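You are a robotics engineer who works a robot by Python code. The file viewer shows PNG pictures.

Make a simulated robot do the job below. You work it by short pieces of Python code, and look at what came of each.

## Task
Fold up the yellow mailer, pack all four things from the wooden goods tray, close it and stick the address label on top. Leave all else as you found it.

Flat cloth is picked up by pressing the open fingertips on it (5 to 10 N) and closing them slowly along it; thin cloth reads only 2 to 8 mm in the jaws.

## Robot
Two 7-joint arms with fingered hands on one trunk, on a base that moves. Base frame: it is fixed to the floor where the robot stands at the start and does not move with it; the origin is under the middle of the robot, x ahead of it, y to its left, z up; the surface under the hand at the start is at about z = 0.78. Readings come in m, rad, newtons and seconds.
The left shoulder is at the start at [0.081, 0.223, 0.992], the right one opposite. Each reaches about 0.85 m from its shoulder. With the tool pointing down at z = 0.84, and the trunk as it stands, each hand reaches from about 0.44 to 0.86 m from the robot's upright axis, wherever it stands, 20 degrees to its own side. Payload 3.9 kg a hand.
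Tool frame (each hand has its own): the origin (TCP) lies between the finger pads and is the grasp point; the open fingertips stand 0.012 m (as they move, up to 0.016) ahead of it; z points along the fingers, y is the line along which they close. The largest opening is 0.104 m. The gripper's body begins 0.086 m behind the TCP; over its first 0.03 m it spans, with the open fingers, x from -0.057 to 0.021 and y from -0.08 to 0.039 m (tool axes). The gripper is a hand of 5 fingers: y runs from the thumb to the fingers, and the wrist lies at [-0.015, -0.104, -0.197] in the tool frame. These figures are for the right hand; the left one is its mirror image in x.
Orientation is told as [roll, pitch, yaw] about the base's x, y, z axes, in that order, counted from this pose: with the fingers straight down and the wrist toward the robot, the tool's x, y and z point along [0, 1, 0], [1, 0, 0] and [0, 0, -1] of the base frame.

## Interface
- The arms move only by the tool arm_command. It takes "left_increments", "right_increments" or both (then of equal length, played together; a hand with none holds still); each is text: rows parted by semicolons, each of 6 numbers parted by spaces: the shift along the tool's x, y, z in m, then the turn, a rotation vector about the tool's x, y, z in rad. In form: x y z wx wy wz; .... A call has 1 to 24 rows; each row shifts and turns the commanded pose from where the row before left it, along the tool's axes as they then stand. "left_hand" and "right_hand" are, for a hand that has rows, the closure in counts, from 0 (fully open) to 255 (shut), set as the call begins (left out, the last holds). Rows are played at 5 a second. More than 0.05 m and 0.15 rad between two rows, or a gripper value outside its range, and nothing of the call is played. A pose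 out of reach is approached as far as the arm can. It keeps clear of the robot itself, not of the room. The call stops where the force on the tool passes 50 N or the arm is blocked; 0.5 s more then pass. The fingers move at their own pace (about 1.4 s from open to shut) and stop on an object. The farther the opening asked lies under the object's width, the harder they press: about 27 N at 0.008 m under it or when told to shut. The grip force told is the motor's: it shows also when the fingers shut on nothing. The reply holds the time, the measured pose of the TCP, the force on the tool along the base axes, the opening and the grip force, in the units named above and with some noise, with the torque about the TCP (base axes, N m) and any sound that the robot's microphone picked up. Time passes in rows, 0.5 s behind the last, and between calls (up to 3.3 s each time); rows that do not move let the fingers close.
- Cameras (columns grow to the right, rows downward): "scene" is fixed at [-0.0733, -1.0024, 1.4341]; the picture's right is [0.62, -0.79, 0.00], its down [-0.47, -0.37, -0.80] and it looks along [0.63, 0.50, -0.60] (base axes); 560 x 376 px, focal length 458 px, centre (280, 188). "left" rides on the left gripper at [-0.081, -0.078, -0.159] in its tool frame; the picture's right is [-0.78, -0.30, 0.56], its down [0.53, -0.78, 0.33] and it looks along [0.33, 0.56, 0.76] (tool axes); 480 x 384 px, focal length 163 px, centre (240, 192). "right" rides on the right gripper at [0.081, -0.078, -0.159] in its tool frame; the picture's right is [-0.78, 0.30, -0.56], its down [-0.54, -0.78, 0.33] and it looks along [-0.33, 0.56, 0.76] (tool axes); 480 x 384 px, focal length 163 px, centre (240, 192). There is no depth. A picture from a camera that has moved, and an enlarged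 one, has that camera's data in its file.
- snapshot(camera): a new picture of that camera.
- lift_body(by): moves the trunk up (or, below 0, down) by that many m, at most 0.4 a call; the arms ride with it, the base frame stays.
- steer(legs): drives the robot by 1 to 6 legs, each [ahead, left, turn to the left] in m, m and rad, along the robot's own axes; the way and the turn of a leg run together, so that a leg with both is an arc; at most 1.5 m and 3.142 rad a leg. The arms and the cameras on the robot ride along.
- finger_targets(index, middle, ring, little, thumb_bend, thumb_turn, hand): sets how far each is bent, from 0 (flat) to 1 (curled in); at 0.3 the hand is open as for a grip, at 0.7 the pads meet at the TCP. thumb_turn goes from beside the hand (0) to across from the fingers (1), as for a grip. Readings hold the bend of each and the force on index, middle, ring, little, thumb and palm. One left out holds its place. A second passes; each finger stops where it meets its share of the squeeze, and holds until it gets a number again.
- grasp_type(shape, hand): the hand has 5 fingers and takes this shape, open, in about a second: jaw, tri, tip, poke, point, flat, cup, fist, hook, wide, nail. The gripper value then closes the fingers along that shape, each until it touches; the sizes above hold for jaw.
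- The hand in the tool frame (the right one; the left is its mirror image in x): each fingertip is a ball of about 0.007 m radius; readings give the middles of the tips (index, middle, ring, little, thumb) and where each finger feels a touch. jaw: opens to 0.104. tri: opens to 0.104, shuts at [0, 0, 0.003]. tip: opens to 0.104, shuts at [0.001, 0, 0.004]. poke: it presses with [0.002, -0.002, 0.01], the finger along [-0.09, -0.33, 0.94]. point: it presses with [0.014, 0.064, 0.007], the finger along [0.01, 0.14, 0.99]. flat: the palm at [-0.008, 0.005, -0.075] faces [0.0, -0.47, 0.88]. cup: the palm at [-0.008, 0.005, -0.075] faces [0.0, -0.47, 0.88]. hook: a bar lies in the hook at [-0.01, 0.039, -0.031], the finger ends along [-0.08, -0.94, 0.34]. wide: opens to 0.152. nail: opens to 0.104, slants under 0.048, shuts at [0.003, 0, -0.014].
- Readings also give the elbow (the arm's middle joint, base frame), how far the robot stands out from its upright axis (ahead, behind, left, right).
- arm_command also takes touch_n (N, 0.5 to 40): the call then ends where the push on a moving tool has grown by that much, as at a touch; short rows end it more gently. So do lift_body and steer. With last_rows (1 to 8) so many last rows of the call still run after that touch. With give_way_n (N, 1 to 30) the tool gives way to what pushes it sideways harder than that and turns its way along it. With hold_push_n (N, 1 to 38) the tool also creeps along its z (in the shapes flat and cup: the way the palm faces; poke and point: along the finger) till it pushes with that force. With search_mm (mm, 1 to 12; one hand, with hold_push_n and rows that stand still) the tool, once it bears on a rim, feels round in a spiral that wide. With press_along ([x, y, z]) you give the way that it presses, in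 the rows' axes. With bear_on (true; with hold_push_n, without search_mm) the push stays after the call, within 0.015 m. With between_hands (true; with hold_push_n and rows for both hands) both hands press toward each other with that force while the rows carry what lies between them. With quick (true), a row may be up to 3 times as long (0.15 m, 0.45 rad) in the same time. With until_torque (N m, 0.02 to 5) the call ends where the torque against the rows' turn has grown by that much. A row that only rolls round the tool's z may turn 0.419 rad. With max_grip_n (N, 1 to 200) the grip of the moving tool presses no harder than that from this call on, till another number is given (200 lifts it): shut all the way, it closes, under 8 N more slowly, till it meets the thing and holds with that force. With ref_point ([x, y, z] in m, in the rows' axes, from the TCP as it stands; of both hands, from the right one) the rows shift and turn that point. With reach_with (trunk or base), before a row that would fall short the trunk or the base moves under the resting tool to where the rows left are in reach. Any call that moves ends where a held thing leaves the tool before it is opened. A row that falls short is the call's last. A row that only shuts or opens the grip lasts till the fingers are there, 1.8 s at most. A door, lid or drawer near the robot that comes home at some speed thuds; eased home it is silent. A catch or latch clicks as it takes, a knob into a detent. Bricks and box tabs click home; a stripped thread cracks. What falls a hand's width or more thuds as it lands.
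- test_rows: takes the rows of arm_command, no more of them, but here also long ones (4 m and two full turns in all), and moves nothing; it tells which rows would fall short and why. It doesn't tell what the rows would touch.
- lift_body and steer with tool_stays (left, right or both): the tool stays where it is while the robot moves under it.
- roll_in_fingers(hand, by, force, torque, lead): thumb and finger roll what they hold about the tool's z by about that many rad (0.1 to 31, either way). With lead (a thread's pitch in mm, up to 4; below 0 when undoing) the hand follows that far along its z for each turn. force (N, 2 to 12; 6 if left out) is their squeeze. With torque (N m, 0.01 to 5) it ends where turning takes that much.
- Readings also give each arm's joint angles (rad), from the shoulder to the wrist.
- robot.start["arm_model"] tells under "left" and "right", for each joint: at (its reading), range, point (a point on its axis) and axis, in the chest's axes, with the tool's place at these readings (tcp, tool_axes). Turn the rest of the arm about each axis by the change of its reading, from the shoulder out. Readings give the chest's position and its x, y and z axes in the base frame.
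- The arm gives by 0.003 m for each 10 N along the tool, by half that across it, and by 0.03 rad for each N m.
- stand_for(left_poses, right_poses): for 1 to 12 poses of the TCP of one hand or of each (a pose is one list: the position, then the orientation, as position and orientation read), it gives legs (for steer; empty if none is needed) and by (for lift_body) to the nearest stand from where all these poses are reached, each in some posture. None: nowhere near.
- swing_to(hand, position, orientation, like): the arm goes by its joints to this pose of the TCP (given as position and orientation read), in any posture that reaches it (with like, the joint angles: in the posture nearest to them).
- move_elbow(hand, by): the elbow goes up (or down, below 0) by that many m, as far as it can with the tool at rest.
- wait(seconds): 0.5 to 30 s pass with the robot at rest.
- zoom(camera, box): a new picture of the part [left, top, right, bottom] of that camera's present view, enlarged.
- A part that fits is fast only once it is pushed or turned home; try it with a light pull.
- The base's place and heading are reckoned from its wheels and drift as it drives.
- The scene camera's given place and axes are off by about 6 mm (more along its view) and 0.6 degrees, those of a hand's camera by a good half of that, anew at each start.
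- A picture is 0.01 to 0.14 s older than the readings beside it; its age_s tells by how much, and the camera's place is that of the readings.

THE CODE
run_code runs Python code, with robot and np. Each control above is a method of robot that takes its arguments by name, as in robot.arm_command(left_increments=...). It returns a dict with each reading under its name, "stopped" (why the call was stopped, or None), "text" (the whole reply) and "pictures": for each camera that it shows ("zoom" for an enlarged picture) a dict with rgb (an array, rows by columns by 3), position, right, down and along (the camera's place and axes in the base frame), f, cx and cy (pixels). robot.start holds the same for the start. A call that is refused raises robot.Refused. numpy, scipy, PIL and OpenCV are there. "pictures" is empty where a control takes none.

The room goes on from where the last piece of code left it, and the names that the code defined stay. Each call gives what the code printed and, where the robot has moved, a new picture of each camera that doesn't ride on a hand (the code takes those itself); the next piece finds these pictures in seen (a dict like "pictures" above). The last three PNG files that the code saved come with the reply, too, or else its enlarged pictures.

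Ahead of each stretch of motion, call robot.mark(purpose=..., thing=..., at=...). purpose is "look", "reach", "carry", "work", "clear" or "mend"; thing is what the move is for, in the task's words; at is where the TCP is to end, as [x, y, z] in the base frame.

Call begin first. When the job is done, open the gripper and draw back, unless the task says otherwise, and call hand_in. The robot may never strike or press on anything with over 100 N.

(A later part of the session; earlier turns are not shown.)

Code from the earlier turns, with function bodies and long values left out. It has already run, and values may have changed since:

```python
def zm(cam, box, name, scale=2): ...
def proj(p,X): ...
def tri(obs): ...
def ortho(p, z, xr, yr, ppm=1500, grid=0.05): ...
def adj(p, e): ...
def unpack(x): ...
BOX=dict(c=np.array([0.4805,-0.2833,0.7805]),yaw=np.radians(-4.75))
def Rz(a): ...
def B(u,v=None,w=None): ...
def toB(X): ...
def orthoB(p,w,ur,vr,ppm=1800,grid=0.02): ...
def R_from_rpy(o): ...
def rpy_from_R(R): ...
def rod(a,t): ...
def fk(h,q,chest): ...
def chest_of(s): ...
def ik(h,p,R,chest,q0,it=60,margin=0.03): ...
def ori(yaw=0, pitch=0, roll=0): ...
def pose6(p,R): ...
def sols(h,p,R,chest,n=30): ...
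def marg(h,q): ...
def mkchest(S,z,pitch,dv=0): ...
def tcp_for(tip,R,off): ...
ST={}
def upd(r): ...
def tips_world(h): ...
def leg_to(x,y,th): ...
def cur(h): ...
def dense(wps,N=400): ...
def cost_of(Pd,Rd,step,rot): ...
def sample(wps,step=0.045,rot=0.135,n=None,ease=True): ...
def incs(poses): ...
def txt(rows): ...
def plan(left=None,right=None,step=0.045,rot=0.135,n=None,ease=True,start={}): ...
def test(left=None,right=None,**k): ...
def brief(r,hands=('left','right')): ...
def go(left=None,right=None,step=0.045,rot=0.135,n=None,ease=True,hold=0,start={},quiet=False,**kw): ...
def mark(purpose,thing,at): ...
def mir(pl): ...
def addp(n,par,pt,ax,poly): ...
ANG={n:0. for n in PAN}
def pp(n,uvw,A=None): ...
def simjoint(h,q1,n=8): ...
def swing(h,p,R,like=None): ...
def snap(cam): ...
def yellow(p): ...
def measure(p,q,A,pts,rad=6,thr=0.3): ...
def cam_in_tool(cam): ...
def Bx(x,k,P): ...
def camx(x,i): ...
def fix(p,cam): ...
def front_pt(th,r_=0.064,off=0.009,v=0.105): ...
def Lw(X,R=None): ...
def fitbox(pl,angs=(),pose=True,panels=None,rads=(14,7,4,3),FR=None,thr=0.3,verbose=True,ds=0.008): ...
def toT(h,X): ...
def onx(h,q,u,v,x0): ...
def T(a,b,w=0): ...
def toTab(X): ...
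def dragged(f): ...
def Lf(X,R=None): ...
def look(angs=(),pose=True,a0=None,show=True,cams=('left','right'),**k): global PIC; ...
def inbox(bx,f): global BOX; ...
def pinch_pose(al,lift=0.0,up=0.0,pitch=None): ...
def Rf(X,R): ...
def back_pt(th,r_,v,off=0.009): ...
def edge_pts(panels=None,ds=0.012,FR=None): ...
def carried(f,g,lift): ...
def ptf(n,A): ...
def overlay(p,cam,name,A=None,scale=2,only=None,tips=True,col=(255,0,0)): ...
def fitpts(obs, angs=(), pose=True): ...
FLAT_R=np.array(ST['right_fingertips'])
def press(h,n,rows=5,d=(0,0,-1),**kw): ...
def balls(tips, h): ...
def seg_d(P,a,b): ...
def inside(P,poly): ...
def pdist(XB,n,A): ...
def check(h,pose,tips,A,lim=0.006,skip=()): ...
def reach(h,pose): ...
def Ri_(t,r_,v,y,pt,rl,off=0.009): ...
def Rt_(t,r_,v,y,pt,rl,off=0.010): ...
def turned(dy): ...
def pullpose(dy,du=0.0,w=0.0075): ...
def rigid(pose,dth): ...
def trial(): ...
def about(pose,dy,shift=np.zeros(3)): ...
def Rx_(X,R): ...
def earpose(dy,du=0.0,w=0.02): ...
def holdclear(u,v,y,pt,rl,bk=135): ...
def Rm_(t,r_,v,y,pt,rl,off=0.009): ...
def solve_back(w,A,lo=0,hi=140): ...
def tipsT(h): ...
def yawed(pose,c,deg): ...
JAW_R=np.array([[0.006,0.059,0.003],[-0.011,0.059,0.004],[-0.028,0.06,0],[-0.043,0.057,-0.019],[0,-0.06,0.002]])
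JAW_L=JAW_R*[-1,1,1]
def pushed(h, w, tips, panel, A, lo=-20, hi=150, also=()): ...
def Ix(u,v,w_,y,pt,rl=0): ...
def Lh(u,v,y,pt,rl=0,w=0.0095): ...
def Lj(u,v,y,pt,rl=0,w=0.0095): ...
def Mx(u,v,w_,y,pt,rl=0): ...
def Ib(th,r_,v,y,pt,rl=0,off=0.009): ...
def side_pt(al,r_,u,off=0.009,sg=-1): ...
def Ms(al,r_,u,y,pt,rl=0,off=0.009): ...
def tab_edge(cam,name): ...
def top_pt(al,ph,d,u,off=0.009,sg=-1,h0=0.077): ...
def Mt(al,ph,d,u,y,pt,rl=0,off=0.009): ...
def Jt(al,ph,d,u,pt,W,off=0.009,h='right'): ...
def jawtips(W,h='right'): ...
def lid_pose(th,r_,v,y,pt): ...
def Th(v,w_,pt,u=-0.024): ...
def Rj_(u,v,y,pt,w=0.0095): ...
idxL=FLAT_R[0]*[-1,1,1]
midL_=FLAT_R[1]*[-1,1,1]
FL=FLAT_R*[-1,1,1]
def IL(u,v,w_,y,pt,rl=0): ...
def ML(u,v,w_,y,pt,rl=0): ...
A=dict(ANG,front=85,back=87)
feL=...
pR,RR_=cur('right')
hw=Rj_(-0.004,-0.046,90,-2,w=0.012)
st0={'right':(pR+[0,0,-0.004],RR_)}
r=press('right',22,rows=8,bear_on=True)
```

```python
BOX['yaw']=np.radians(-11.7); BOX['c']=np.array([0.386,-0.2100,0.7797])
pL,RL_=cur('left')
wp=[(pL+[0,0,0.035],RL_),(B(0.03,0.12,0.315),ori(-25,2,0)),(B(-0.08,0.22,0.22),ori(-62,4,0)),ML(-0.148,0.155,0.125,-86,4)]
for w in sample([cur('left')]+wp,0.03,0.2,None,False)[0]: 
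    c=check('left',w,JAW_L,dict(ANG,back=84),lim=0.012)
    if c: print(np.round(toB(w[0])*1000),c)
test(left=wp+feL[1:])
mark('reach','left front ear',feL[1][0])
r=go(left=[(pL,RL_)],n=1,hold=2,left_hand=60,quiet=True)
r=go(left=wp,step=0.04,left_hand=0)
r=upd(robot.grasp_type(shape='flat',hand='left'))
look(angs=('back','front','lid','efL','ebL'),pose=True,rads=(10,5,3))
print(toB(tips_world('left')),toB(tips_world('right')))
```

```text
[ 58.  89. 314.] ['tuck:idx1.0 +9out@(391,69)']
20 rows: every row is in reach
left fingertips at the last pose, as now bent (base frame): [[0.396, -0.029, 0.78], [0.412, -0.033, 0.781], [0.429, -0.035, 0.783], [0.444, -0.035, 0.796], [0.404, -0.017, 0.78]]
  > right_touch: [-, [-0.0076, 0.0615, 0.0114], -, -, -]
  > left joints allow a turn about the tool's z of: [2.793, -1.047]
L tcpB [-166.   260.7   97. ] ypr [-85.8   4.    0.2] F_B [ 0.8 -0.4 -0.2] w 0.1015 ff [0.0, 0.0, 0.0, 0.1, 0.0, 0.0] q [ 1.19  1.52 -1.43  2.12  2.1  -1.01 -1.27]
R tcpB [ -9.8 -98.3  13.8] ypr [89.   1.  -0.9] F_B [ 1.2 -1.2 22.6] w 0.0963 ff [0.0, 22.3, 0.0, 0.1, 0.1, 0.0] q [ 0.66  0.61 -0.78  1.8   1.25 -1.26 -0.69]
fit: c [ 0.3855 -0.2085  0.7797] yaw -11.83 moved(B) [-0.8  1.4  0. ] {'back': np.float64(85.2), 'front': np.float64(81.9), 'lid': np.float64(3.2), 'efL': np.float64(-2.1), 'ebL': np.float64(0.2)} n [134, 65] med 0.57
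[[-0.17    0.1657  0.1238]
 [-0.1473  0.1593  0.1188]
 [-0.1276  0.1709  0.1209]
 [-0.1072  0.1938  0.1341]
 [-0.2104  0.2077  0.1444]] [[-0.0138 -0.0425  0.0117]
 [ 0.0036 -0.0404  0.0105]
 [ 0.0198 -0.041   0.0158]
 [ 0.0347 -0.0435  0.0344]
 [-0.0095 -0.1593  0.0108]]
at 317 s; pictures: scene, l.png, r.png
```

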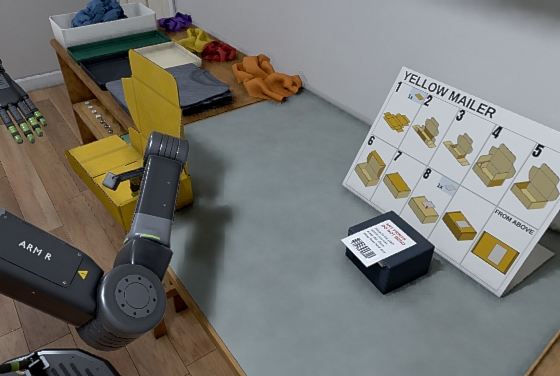

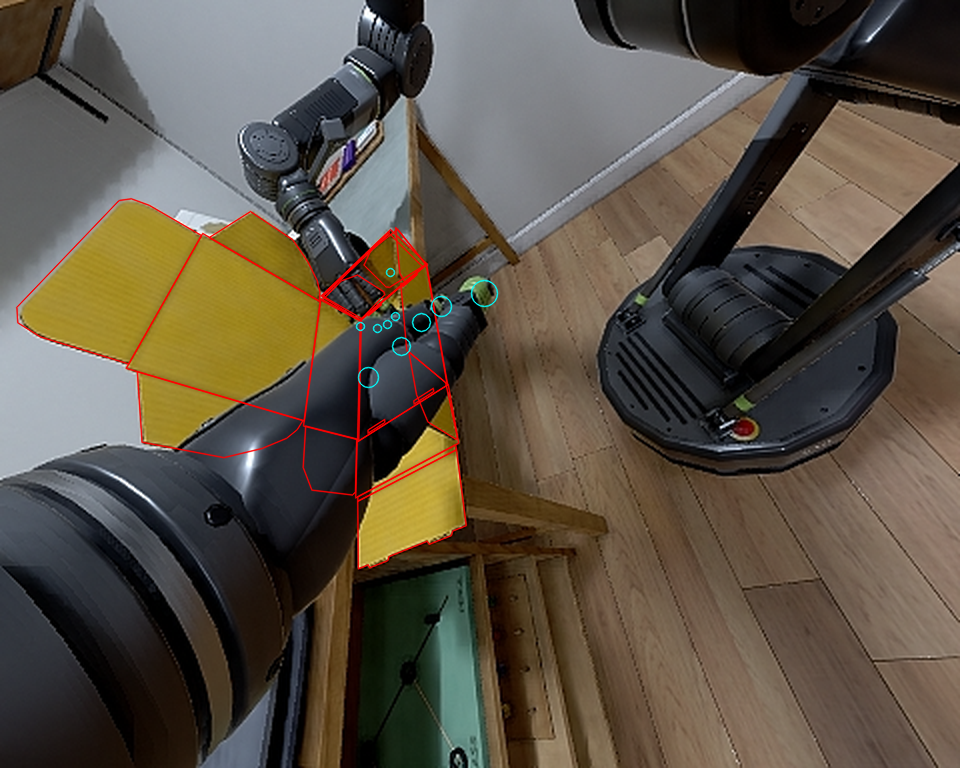

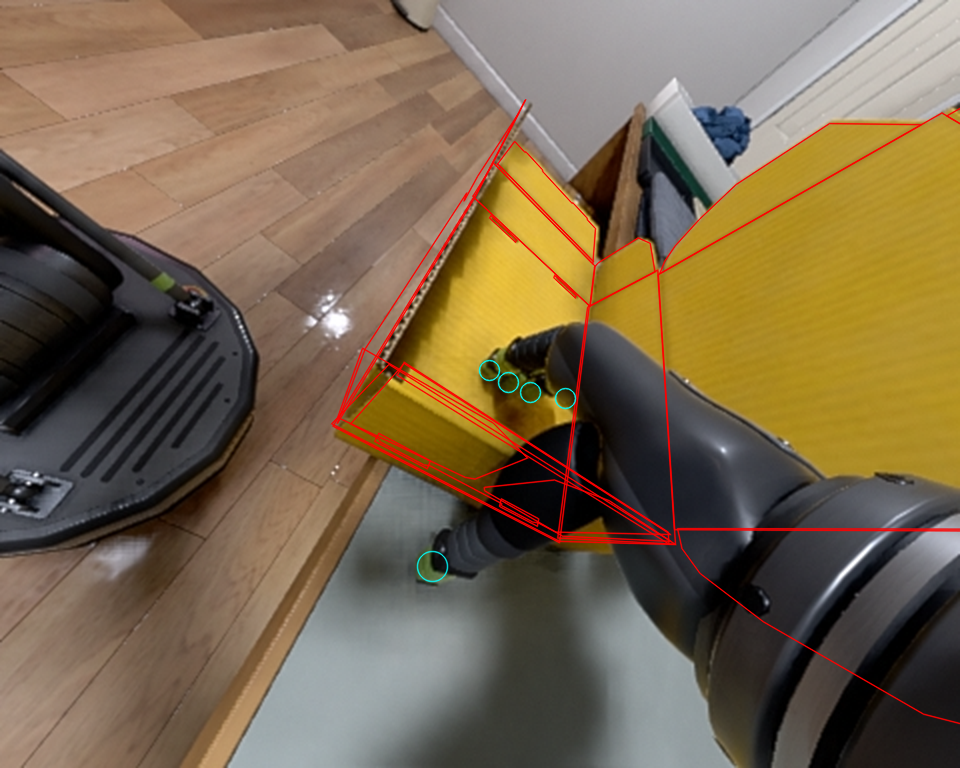

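```python
ANG.update(front=85,back=86,lid=1)
feL=[ML(-0.146,0.150,0.060,-90,4),ML(-0.140,0.150,0.036,-90,4),ML(-0.10,0.142,0.034,-90,5),ML(-0.055,0.136,0.036,-90,6),IL(-0.044,0.112,0.040,-90,6),IL(-0.042,0.090,0.040,-90,6)]
mark('work','left front ear',feL[-1][0])
r=go(left=feL[:2],step=0.03,quiet=True)
r=go(left=feL[2:],step=0.016)
look(angs=('efL',),pose=False,a0=dict(efL=133),rads=(10,5,3),show=False)
outL=[IL(-0.042,0.118,0.042,-90,6),IL(-0.036,0.155,0.044,-88,7)]
toB_=[IL(0.0,0.200,0.05,-82,8),IL(0.075,0.218,0.055,-76,8),IL(0.118,0.200,0.05,-76,8),IL(0.118,0.168,0.040,-78,8)]
for w in sample(outL[1:]+toB_,0.02,0.2,None,False)[0]: 
    XB=toB(w[0]+balls(FL,'left')[1]@w[1].T); m=(XB[:,0]>0.145)&(XB[:,1]>0.235)
    print(np.round(toB(w[0]+w[1]@idxL)*1000),check('left',w,FL,dict(ANG,efL=75),lim=0.008),round(reach('left',w),3),'over shirts',np.round((XB[:,2]-balls(FL,'left')[2])[m].min(),3) if m.any() else None)
test(left=outL+toB_)
```

```text
> left_touch: [[-0.0178, 0.1046, -0.0271], -, -, -, -]
  > right_touch: [-, [-0.008, 0.062, 0.0116], -, -, -]
  > left joints allow a turn about the tool's z of: [2.269, -0.524]
L tcpB [-30.9 180.    5.9] ypr [-90.2   5.8   0.3] F_B [-0.2  0.8  0.1] w 0.0962 ff [0.8, 0.1, 0.0, 0.1, 0.0, 0.1] q [ 1.2   0.96 -1.56  1.6   2.08 -0.94 -1.36]
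R tcpB [ -9.6 -99.2  14.5] ypr [89.2  1.1 -0.9] F_B [-0.   0.2 20.1] w 0.0963 ff [0.0, 21.5, 0.0, 0.0, 0.1, 0.0] q [ 0.65  0.61 -0.78  1.8   1.25 -1.26 -0.69]
fit: c [ 0.3855 -0.2085  0.7797] yaw -11.83 moved(B) [0. 0. 0.] {'efL': np.float64(137.6)} n [127, 63] med 1.23
[-36. 155.  44.] ['efL:mid1.0 -0out@(-112,191)'] 0.492 over shirts None
[-27. 173.  46.] [] 0.501 over shirts None
[-16. 189.  48.] [] 0.512 over shirts None
[  2. 201.  50.] [] 0.524 over shirts None
[ 24. 206.  52.] [] 0.536 over shirts None
[ 45. 211.  54.] [] 0.549 over shirts None
[ 65. 216.  55.] [] 0.563 over shirts None
[ 84. 218.  55.] [] 0.578 over shirts None
[102. 214.  53.] [] 0.592 over shirts 0.054
[117. 203.  51.] [] 0.601 over shirts 0.051
[119. 186.  46.] [] 0.6 over shirts 0.064
[118. 168.  40.] ['ebL:th1.0 +1in@(134,203)'] 0.599 over shirts 0.067
8 rows: every row is in reach
left fingertips at the last pose, as now bent (base frame): [[0.536, -0.067, 0.819], [0.559, -0.078, 0.815], [0.581, -0.07, 0.818], [0.603, -0.045, 0.826], [0.507, -0.026, 0.835]]
at 325 s; pictures: scene
```

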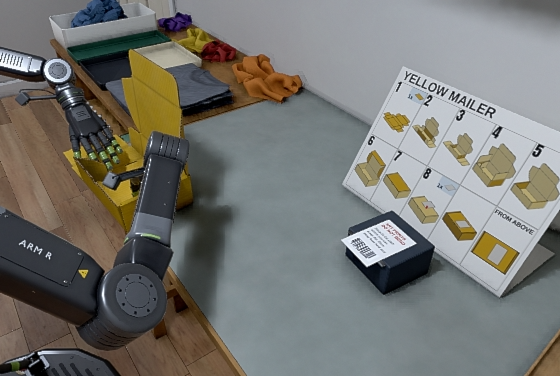

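```python
toB_=[IL(0.0,0.198,0.056,-84,6),IL(0.070,0.216,0.068,-79,5),IL(0.112,0.200,0.064,-80,5),IL(0.112,0.172,0.042,-82,6)]
beL=[IL(0.088,0.169,0.038,-85,7),IL(0.056,0.158,0.038,-90,8),IL(0.026,0.136,0.038,-90,8),IL(0.011,0.112,0.038,-90,8),IL(0.008,0.099,0.038,-90,8)]
A=dict(ANG,efL=75)
for w in toB_[2:]+beL: print(pushed('left',w,FL,'ebL',A,hi=150),check('left',w,FL,A,lim=0.006,skip=('ebL',)),round(reach('left',w),3))
test(left=outL+toB_+beL,step=0.03)
```

```text
None [] 0.601
(np.float64(-14.0), 'idx0.8', 'ebL', array([134., 189.])) [] 0.605
(np.float64(5.0), 'idx0.8', 'ebL', array([128., 181.])) [] 0.596
(np.float64(42.0), 'idx1.0', 'ebL', array([114., 165.])) [] 0.582
(np.float64(93.0), 'mid1.0', 'ebL', array([110., 148.])) [] 0.549
(np.float64(123.0), 'ring1.0', 'ebL', array([114., 141.])) [] 0.528
(np.float64(151.0), 'lit1.0', 'ebL', array([124., 117.])) ['back:lit1.0 -1in@(124,120)', 'efL:th1.0 -3out@(-127,184)'] 0.522
15 rows: every row is in reach
left fingertips at the last pose, as now bent (base frame): [[0.414, -0.113, 0.817], [0.435, -0.127, 0.812], [0.458, -0.124, 0.816], [0.485, -0.104, 0.825], [0.395, -0.065, 0.833]]
at 327 s; pictures: scene
```

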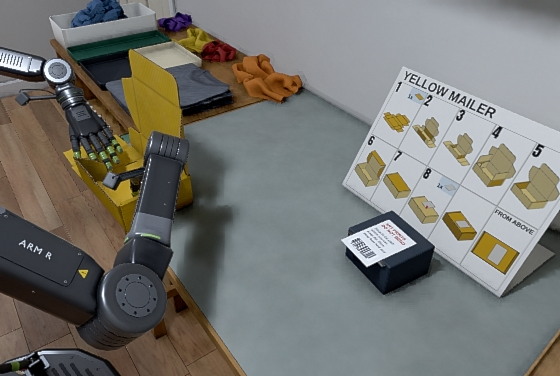

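```python
beL=[IL(0.088,0.169,0.038,-84,7),IL(0.056,0.158,0.038,-86,8),IL(0.027,0.136,0.036,-85,8),IL(0.013,0.112,0.034,-83,8),IL(0.009,0.096,0.032,-81,8)]
for w in beL[2:]: print(pushed('left',w,FL,'ebL',A,hi=150),pushed('left',w,FL,'efL',A,hi=150,lo=60),check('left',w,FL,A,lim=0.006,skip=('ebL','efL')))
mark('reach','left back ear',toB_[-1][0])
r=go(left=outL[:1],step=0.014,quiet=True)
r=go(left=outL[1:]+toB_,step=0.035,quiet=True)
look(angs=('efL','ebL','back','front'),pose=True,a0=dict(efL=75),rads=(10,5,3))
print(toB(tips_world('left')))
```

```text
(np.float64(89.0), 'mid1.0', 'ebL', array([108., 147.])) None []
(np.float64(119.0), 'mid1.0', 'ebL', array([105., 161.])) (np.float64(70.0), 'th1.0', 'efL', array([-123.,  187.])) []
(np.float64(135.0), 'ring1.0', 'ebL', array([107., 147.])) (np.float64(84.0), 'th1.0', 'efL', array([-121.,  175.])) ['back:lit1.0 +6in@(117,128)']
fit: c [ 0.3865 -0.2093  0.7797] yaw -11.51 moved(B) [ 1.1 -0.6  0. ] {'efL': np.float64(77.2), 'ebL': np.float64(-1.5), 'back': np.float64(86.5), 'front': np.float64(86.0)} n [109, 71] med 0.55
[[0.1134 0.1734 0.0409]
 [0.1377 0.1674 0.0371]
 [0.1579 0.1788 0.0411]
 [0.1769 0.2037 0.0522]
 [0.0786 0.2111 0.0609]]
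at 332 s; pictures: scene, l.png, r.png
```

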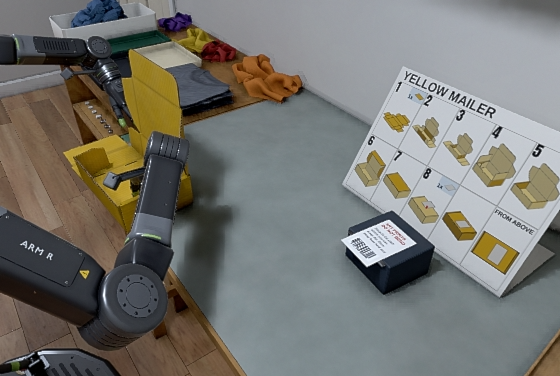

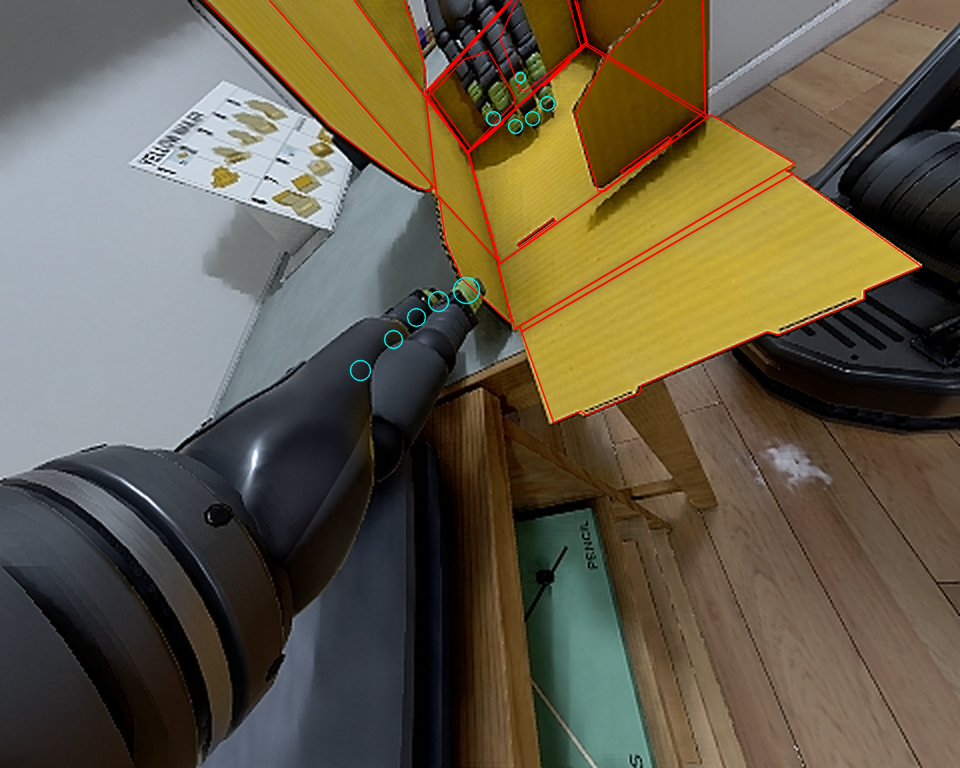

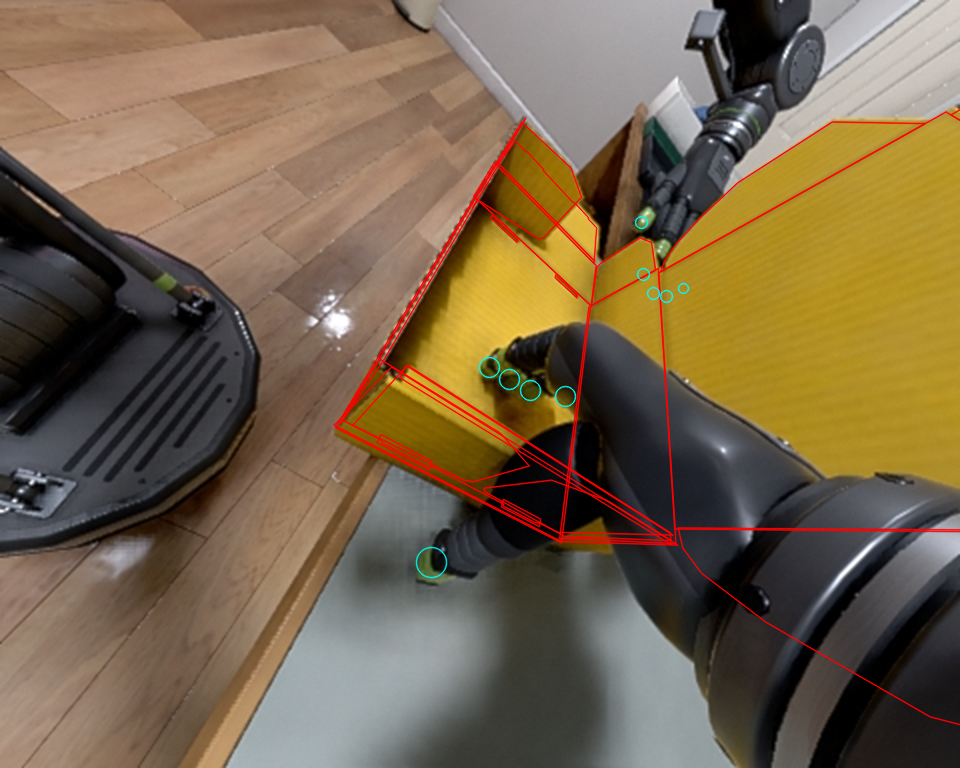

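```python
beL=[IL(0.088,0.169,0.038,-84,7),IL(0.056,0.158,0.038,-86,8),IL(0.027,0.136,0.036,-85,8),IL(0.013,0.112,0.034,-83,8),IL(0.009,0.096,0.032,-81,8)]
mark('work','left back ear',beL[-1][0])
r=go(left=beL,step=0.016)
look(angs=('ebL',),pose=False,a0=dict(ebL=133,efL=84),rads=(10,5,3),show=False)
outL=[IL(0.008,0.122,0.034,-82,8),IL(0.004,0.160,0.036,-80,9)]
preL=[ML(0.005,0.235,0.036,-72,14),ML(-0.010,0.290,0.018,-64,21),ML(-0.015,0.292,-0.018,-62,26),ML(-0.005,0.252,-0.021,-62,26)]
A=dict(ANG,ebL=75,efL=77)
for w in sample(outL[1:]+preL,0.02,0.2,None,False)[0]: 
    XB=toB(w[0]+balls(FL,'left')[1]@w[1].T)
    print(np.round(toB(w[0]+w[1]@midL_)*1000),check('left',w,FL,A,lim=0.008),round(reach('left',w),3),'max u',np.round((XB[:,0]+balls(FL,'left')[2]).max(),3),'min w',np.round((XB[:,2]-balls(FL,'left')[2]).min(),3))
def MsL(al,r_,u,y,pt,rl=0,off=0.009): R=ori(y,pt,rl); return (tcp_for(side_pt(al,r_,u,off,sg=1),R,midL_),R)
liftL=[MsL(12,0.130,-0.003,-64,26,off=0.014),MsL(32,0.126,0.0,-72,24,off=0.011),MsL(56,0.124,0.0,-82,21),MsL(78,0.124,-0.005,-88,18),MsL(89,0.122,-0.008,-90,16)]
for w in liftL: print(pushed('left',w,FL,'oL',dict(A,ebL=90,efL=90),hi=100,lo=-10,also=('sL','iL')),check('left',w,FL,A,lim=0.008,skip=('oL','sL','iL')),round(reach('left',w),3))
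test(left=outL+preL+liftL)
```

```text
> left_touch: [-, -, [0.0367, 0.1049, -0.0225], -, -]
  > right_touch: [-, [-0.0076, 0.0615, 0.0108], -, -, -]
  > left joints allow a turn about the tool's z of: [2.269, -0.524]
L tcpB [  6.2 189.7  -6.1] ypr [-81.2   8.1   0.1] F_B [-0.3  1.2  1.1] w 0.0001 ff [0.0, 0.0, 1.1, 0.0, 0.1, 0.0] q [ 1.17  0.92 -1.53  1.48  2.14 -0.86 -1.34]
R tcpB [-11.5 -98.4  14.3] ypr [88.8  0.9 -0.9] F_B [-0.6 -1.  21.3] w 0.0963 ff [0.1, 21.3, 0.0, 0.0, 0.0, 0.0] q [ 0.66  0.61 -0.78  1.81  1.25 -1.26 -0.69]
fit: c [ 0.3865 -0.2093  0.7797] yaw -11.51 moved(B) [0. 0. 0.] {'ebL': np.float64(129.9)} n [107, 59] med 1.0
[ 29. 152.  33.] [] 0.508 max u 0.074 min w 0.025
[ 24. 171.  34.] [] 0.507 max u 0.067 min w 0.026
[ 18. 189.  34.] [] 0.508 max u 0.061 min w 0.027
[ 12. 209.  35.] [] 0.509 max u 0.054 min w 0.028
[  7. 228.  36.] [] 0.511 max u 0.046 min w 0.028
[  2. 248.  35.] [] 0.514 max u 0.039 min w 0.028
[ -3. 267.  31.] [] 0.521 max u 0.032 min w 0.024
[ -8. 285.  24.] [] 0.529 max u 0.025 min w 0.016
[-11. 291.  11.] ['table:mid1.0 +3'] 0.539 max u 0.02 min w 0.003
[-14. 293.  -5.] ['table:ring1.0 -12'] 0.55 max u 0.016 min w -0.012
[-14. 289. -19.] ['table:ring1.0 -27'] 0.559 max u 0.015 min w -0.031
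[-10. 270. -21.] ['table:ring1.0 -29'] 0.55 max u 0.02 min w -0.033
[ -5. 252. -21.] ['iL:idx0.7 +2out@(-45,277)', 'table:ring1.0 -29'] 0.543 max u 0.025 min w -0.033
(np.float64(12.0), 'idx0.7', 'iL', array([-42., 278.])) ['table:ring1.0 +6'] 0.529
(np.float64(31.0), 'mid1.0', 'iL', array([ -0., 246.])) [] 0.523
(np.float64(56.0), 'mid1.0', 'iL', array([ -0., 244.])) [] 0.516
(np.float64(78.0), 'mid1.0', 'iL', array([ -5., 244.])) [] 0.5
(np.float64(89.0), 'mid1.0', 'iL', array([ -8., 242.])) [] 0.49
13 rows: every row is in reach
left fingertips at the last pose, as now bent (base frame): [[0.385, -0.065, 0.905], [0.405, -0.081, 0.902], [0.429, -0.075, 0.904], [0.455, -0.056, 0.91], [0.365, -0.017, 0.915]]
at 338 s; pictures: scene
```

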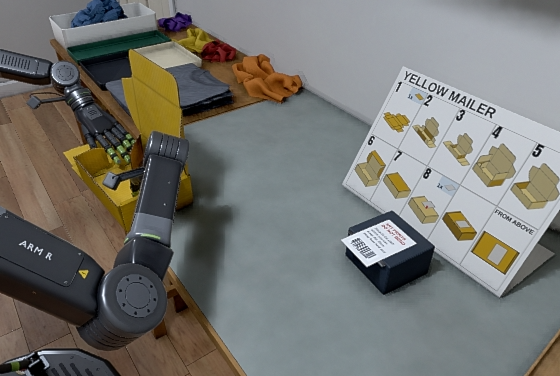

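```python
preL=[ML(0.005,0.235,0.036,-72,14),ML(-0.010,0.290,0.018,-64,21),ML(-0.015,0.292,-0.018,-62,26),ML(-0.005,0.252,-0.023,-62,26)]
mark('reach','left side wall',preL[-1][0])
r=go(left=outL,step=0.016,quiet=True)
r=go(left=preL,step=0.03)
look(angs=('ebL','efL','back','front'),pose=True,a0=dict(ebL=73,efL=77),rads=(10,5,3))
print(toB(tips_world('left')))
```

```text
> right_touch: [-, [-0.0072, 0.0623, 0.0111], -, -, -]
  > left joints allow a turn about the tool's z of: [1.745, -1.396]
L tcpB [-57.1 322.8 -90.6] ypr [-62.4  25.8   0. ] F_B [-0.   0.1  0. ] w 0.0001 ff [0.0, 0.0, 0.1, 0.1, 0.1, 0.1] q [ 0.44  1.05 -0.92  1.19  2.61 -0.96 -1.99]
R tcpB [-11.3 -98.9  14.3] ypr [89.   0.9 -1. ] F_B [ 0.8 -0.4 22.8] w 0.0965 ff [0.0, 22.0, 0.0, 0.0, 0.0, 0.0] q [ 0.66  0.61 -0.78  1.8   1.25 -1.26 -0.69]
fit: c [ 0.3839 -0.2051  0.7797] yaw -13.54 moved(B) [-3.3  3.6  0. ] {'ebL': np.float64(73.2), 'efL': np.float64(78.6), 'back': np.float64(87.5), 'front': np.float64(87.3)} n [115, 66] med 0.73
[[-0.0377  0.2461 -0.0263]
 [-0.0126  0.2471 -0.0267]
 [ 0.0003  0.2675 -0.0314]
 [ 0.0084  0.2985 -0.0236]
 [-0.0864  0.2701 -0.0228]]
at 343 s; pictures: scene, l.png, r.png
```

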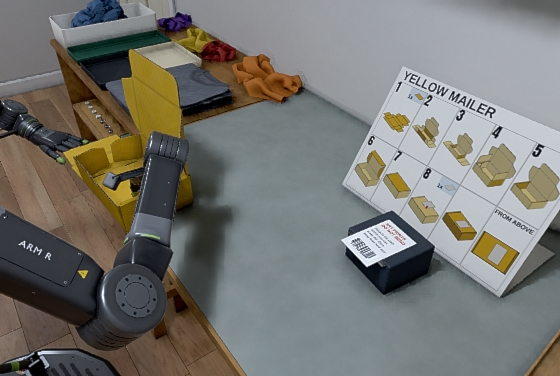

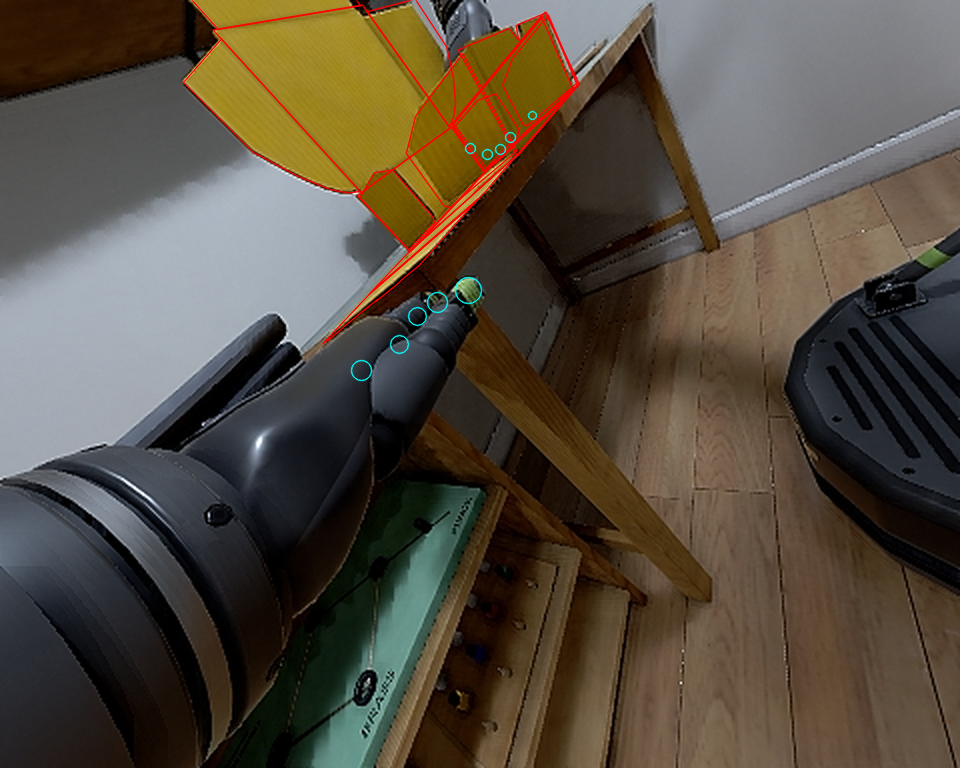

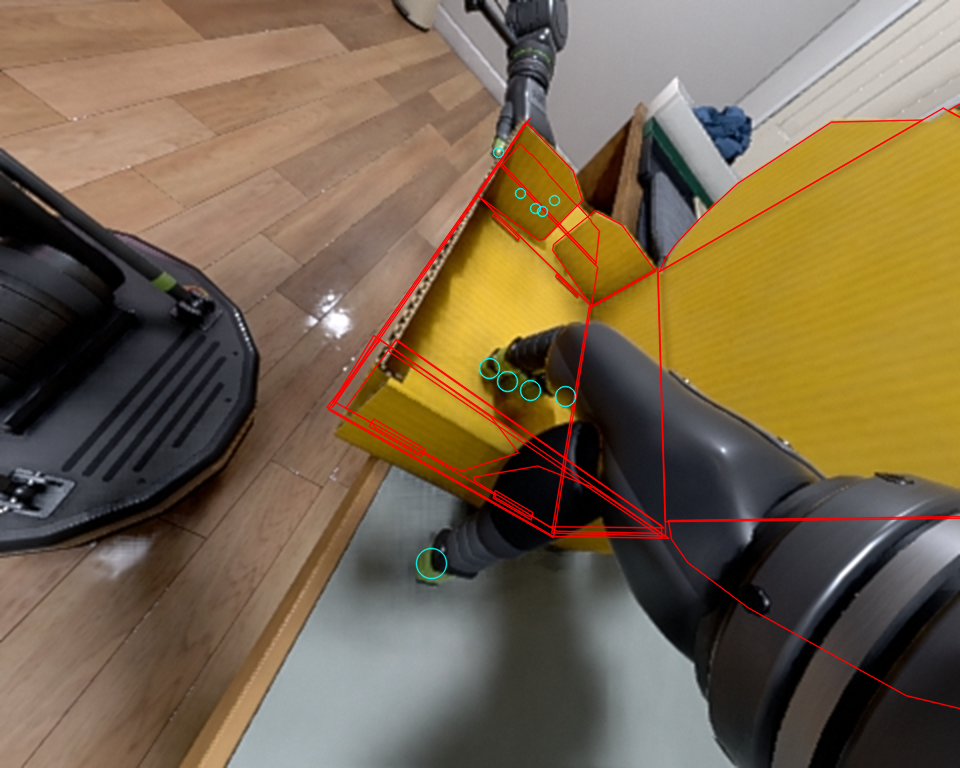

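```python
BOX['yaw']=np.radians(-11.5); BOX['c']=np.array([0.3863,-0.2095,0.7797])
liftL=[MsL(12,0.130,-0.003,-64,26,off=0.014),MsL(32,0.124,0.0,-72,24,off=0.011)]
mark('work','left side wall',MsL(89,0.122,-0.008,-90,16)[0])
r=go(left=liftL,step=0.012)
look(angs=('ebL','efL','oL','iL'),pose=False,a0=dict(ebL=80,efL=82,oL=30,sL=0,iL=2),rads=(8,4,3))
print(toB(tips_world('left')))
```

```text
> left_touch: [-, [0.0066, 0.1089, -0.0254], -, -, -]
  > right_touch: [-, [-0.008, 0.0621, 0.0109], -, -, -]
  > left joints allow a turn about the tool's z of: [1.745, -0.873]
L tcpB [-36.9 312.5  -3. ] ypr [-71.7  24.4  -0.1] F_B [-0.   2.6 -1.4] w 0.0001 ff [0.0, 1.5, 0.0, 0.0, 0.0, 0.0] q [ 0.6   1.11 -0.88  1.32  2.41 -1.12 -1.74]
R tcpB [-10.7 -98.2  14.1] ypr [88.8  0.8 -1. ] F_B [ 1.7 -0.3 21.9] w 0.0961 ff [0.0, 21.6, 0.1, 0.1, 0.0, 0.1] q [ 0.65  0.61 -0.78  1.8   1.25 -1.26 -0.69]
fit: c [ 0.3863 -0.2095  0.7797] yaw -11.5 moved(B) [0. 0. 0.] {'ebL': np.float64(44.0), 'efL': np.float64(94.6), 'oL': np.float64(37.3), 'iL': np.float64(-9.2)} n [98, 38] med 1.39
[[-0.0244  0.2348  0.0581]
 [-0.0004  0.2314  0.0576]
 [ 0.0179  0.2496  0.0542]
 [ 0.0321  0.2782  0.0625]
 [-0.0664  0.2691  0.064 ]]
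at 346 s; pictures: scene, l.png, r.png
```

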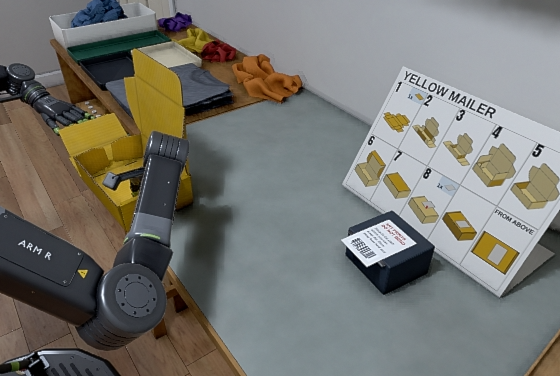

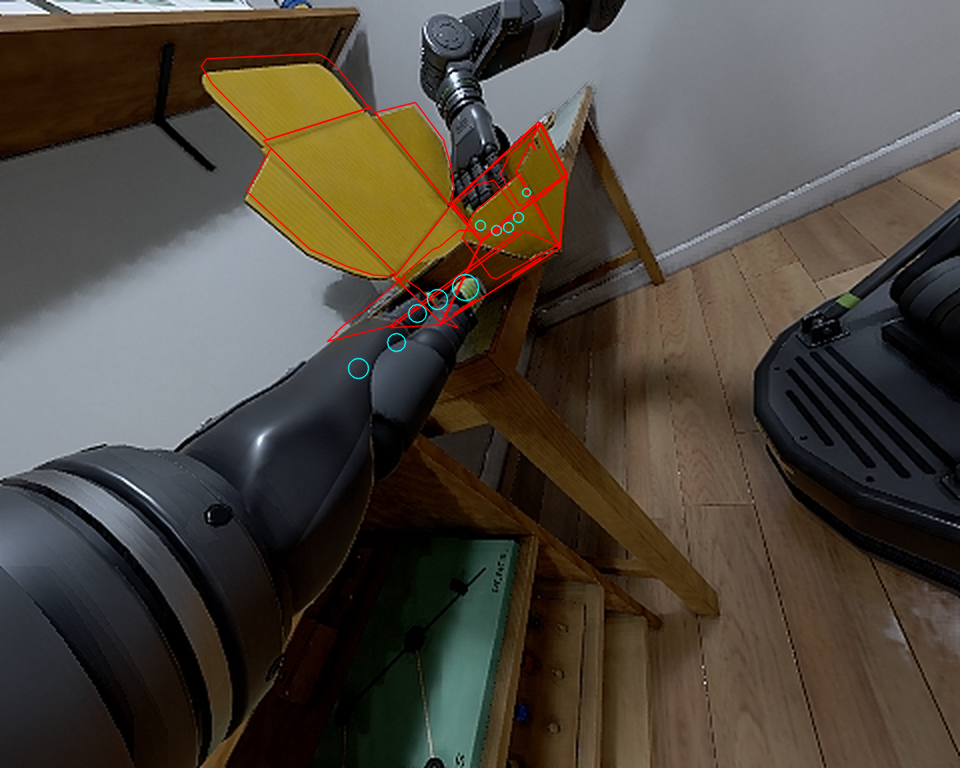

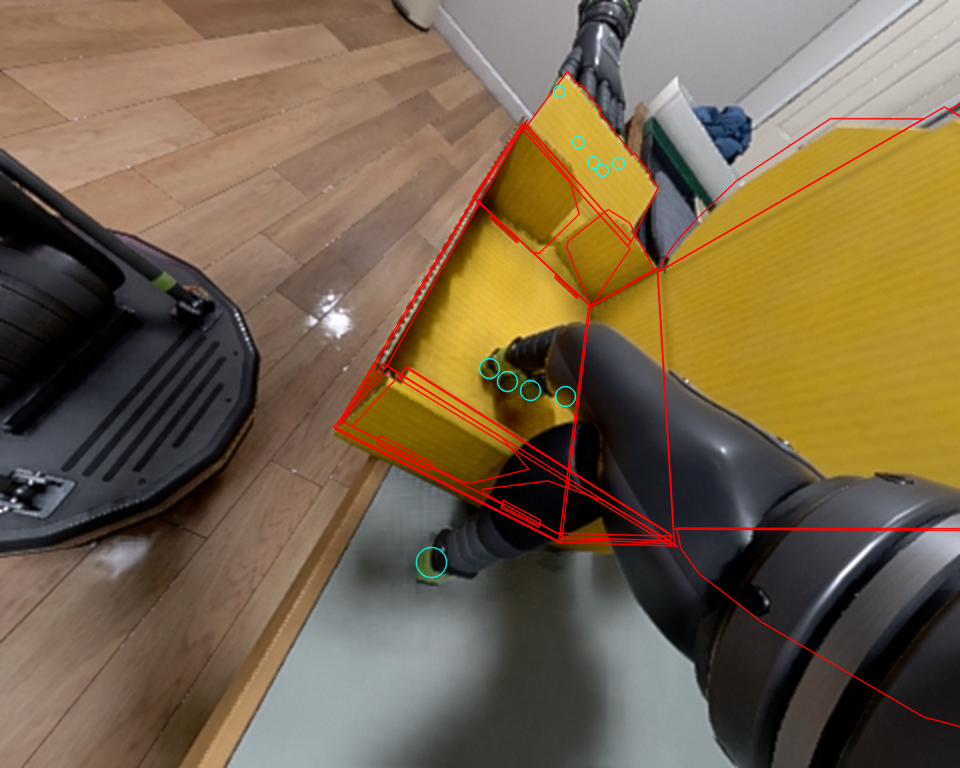

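```python
liftL=[MsL(56,0.124,0.0,-82,21),MsL(78,0.124,-0.005,-88,18),MsL(89,0.124,-0.008,-90,18)]
r=go(left=liftL,step=0.016,quiet=True); print(r['left_finger forces'])
r=upd(robot.grasp_type(shape='jaw',hand='left'))
W=0.048; UL=-0.008
wp=[Jt(86,4,0.048,UL,21,W,off=0.012,h='left'),Jt(90,18,0.052,UL,22,W,h='left'),Jt(90,45,0.052,UL,21,W,h='left'),Jt(90,72,0.052,UL,20,W,off=0.010,h='left')]
A=dict(ANG,oL=90,sL=0,iL=0,efL=90,ebL=90,back=85)
for w in wp: print(check('left',w,jawtips(W,'left'),A,lim=0.008,skip=('oL','sL','iL')),round(reach('left',w),3))
look(angs=('oL',),pose=False,a0=dict(ebL=88,efL=88,oL=78,sL=0,iL=0,back=85),rads=(10,5,3))
print(toB(tips_world('left')))
test(left=wp)
```

```text
[0.1, 0.8, 0.0, 0.0, 0.0, 0.0]
[] 0.464
[] 0.457
[] 0.452
[] 0.452
fit: c [ 0.3863 -0.2095  0.7797] yaw -11.5 moved(B) [0. 0. 0.] {'oL': np.float64(70.1)} n [121, 64] med 0.89
[[-0.0257  0.1678  0.0877]
 [-0.0083  0.1645  0.088 ]
 [ 0.0084  0.1651  0.0915]
 [ 0.0245  0.1766  0.1084]
 [-0.0291  0.2752  0.0521]]
5 rows: every row is in reach
left fingertips at the last pose, as now bent (base frame): [[0.373, -0.157, 0.893], [0.389, -0.162, 0.893], [0.406, -0.163, 0.895], [0.422, -0.155, 0.911], [0.401, -0.049, 0.854]]
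at 354 s; pictures: scene, l.png, r.png
```

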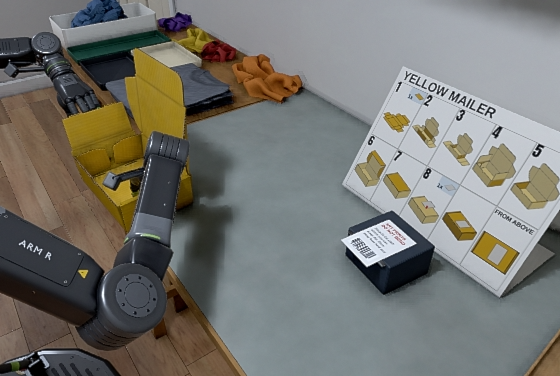

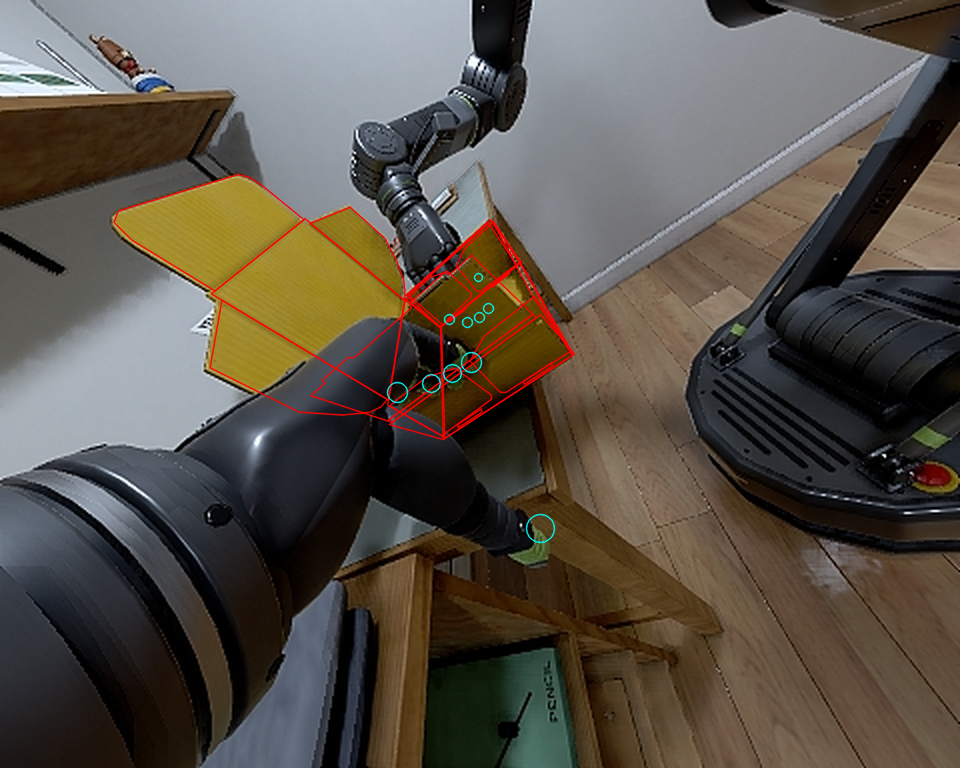

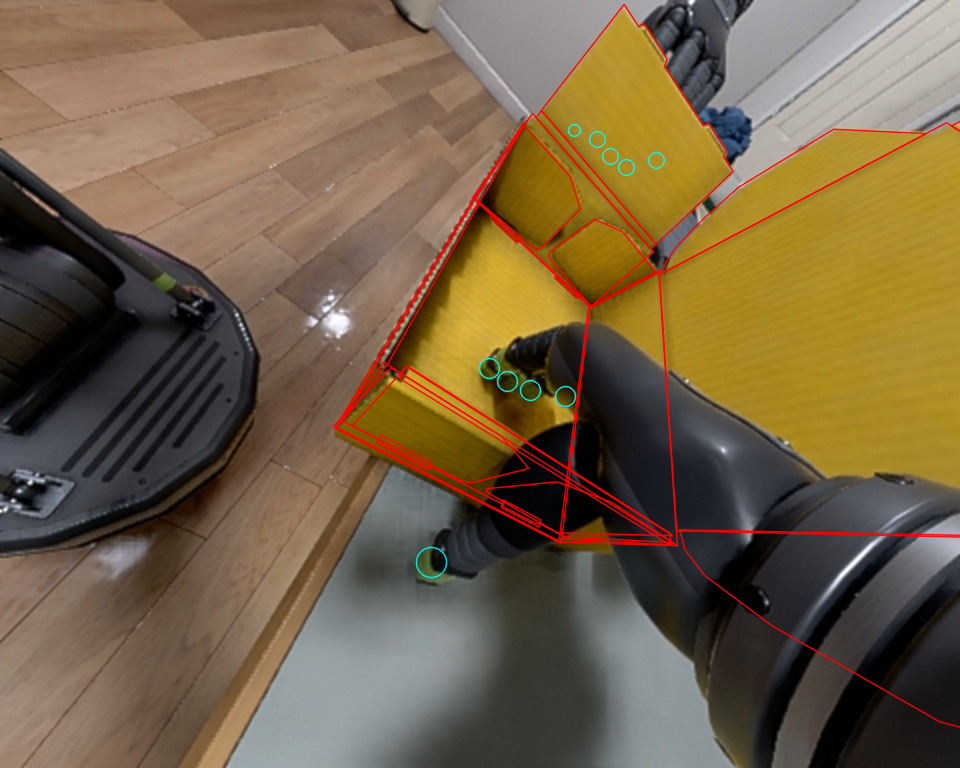

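```python
mark('work','left inner wall',wp[-1][0])
r=go(left=wp,step=0.014,left_hand=137,max_grip_n=200,hold=1)
look(angs=('oL','iL'),pose=False,a0=dict(ebL=90,efL=90,oL=90,sL=36,iL=36),rads=(8,4,3))
print(toB(tips_world('left')),np.round(tipsT('left'),4))
```

```text
> left_touch: [[-0.0106, 0.0339, 0.0122], [0.008, 0.0308, 0.0111], -, -, -]
  > right_touch: [-, [-0.0079, 0.0618, 0.0111], -, -, -]
  > left joints allow a turn about the tool's z of: [2.269, -3.491]
L tcpB [-16.3 106.   96.8] ypr [-89.9  20.2  -0.2] F_B [0.2 1.8 1.3] w 0.0485 ff [0.5, 1.9, 0.0, 0.0, 0.1, 0.1] q [ 0.95  0.84 -1.02  1.67  2.04 -1.11 -1.17]
R tcpB [-11.  -98.6  14.1] ypr [88.8  0.9 -1. ] F_B [ 0.1 -0.8 22.1] w 0.0963 ff [0.1, 22.0, 0.0, 0.0, 0.0, 0.1] q [ 0.65  0.61 -0.78  1.8   1.25 -1.26 -0.69]
fit: c [ 0.3863 -0.2095  0.7797] yaw -11.5 moved(B) [0. 0. 0.] {'oL': np.float64(88.6), 'iL': np.float64(34.6)} n [104, 43] med 0.53
[[-0.0221  0.075   0.1037]
 [-0.0051  0.075   0.1038]
 [ 0.0118  0.0754  0.1067]
 [ 0.0247  0.0774  0.1193]
 [-0.0159  0.1345  0.0822]] [[-0.0059  0.0315  0.0042]
 [ 0.0111  0.0315  0.0041]
 [ 0.028   0.0322  0.0012]
 [ 0.0408  0.0347 -0.0114]
 [ 0.0004 -0.0318  0.0039]]
at 359 s; pictures: scene, l.png, r.png
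```

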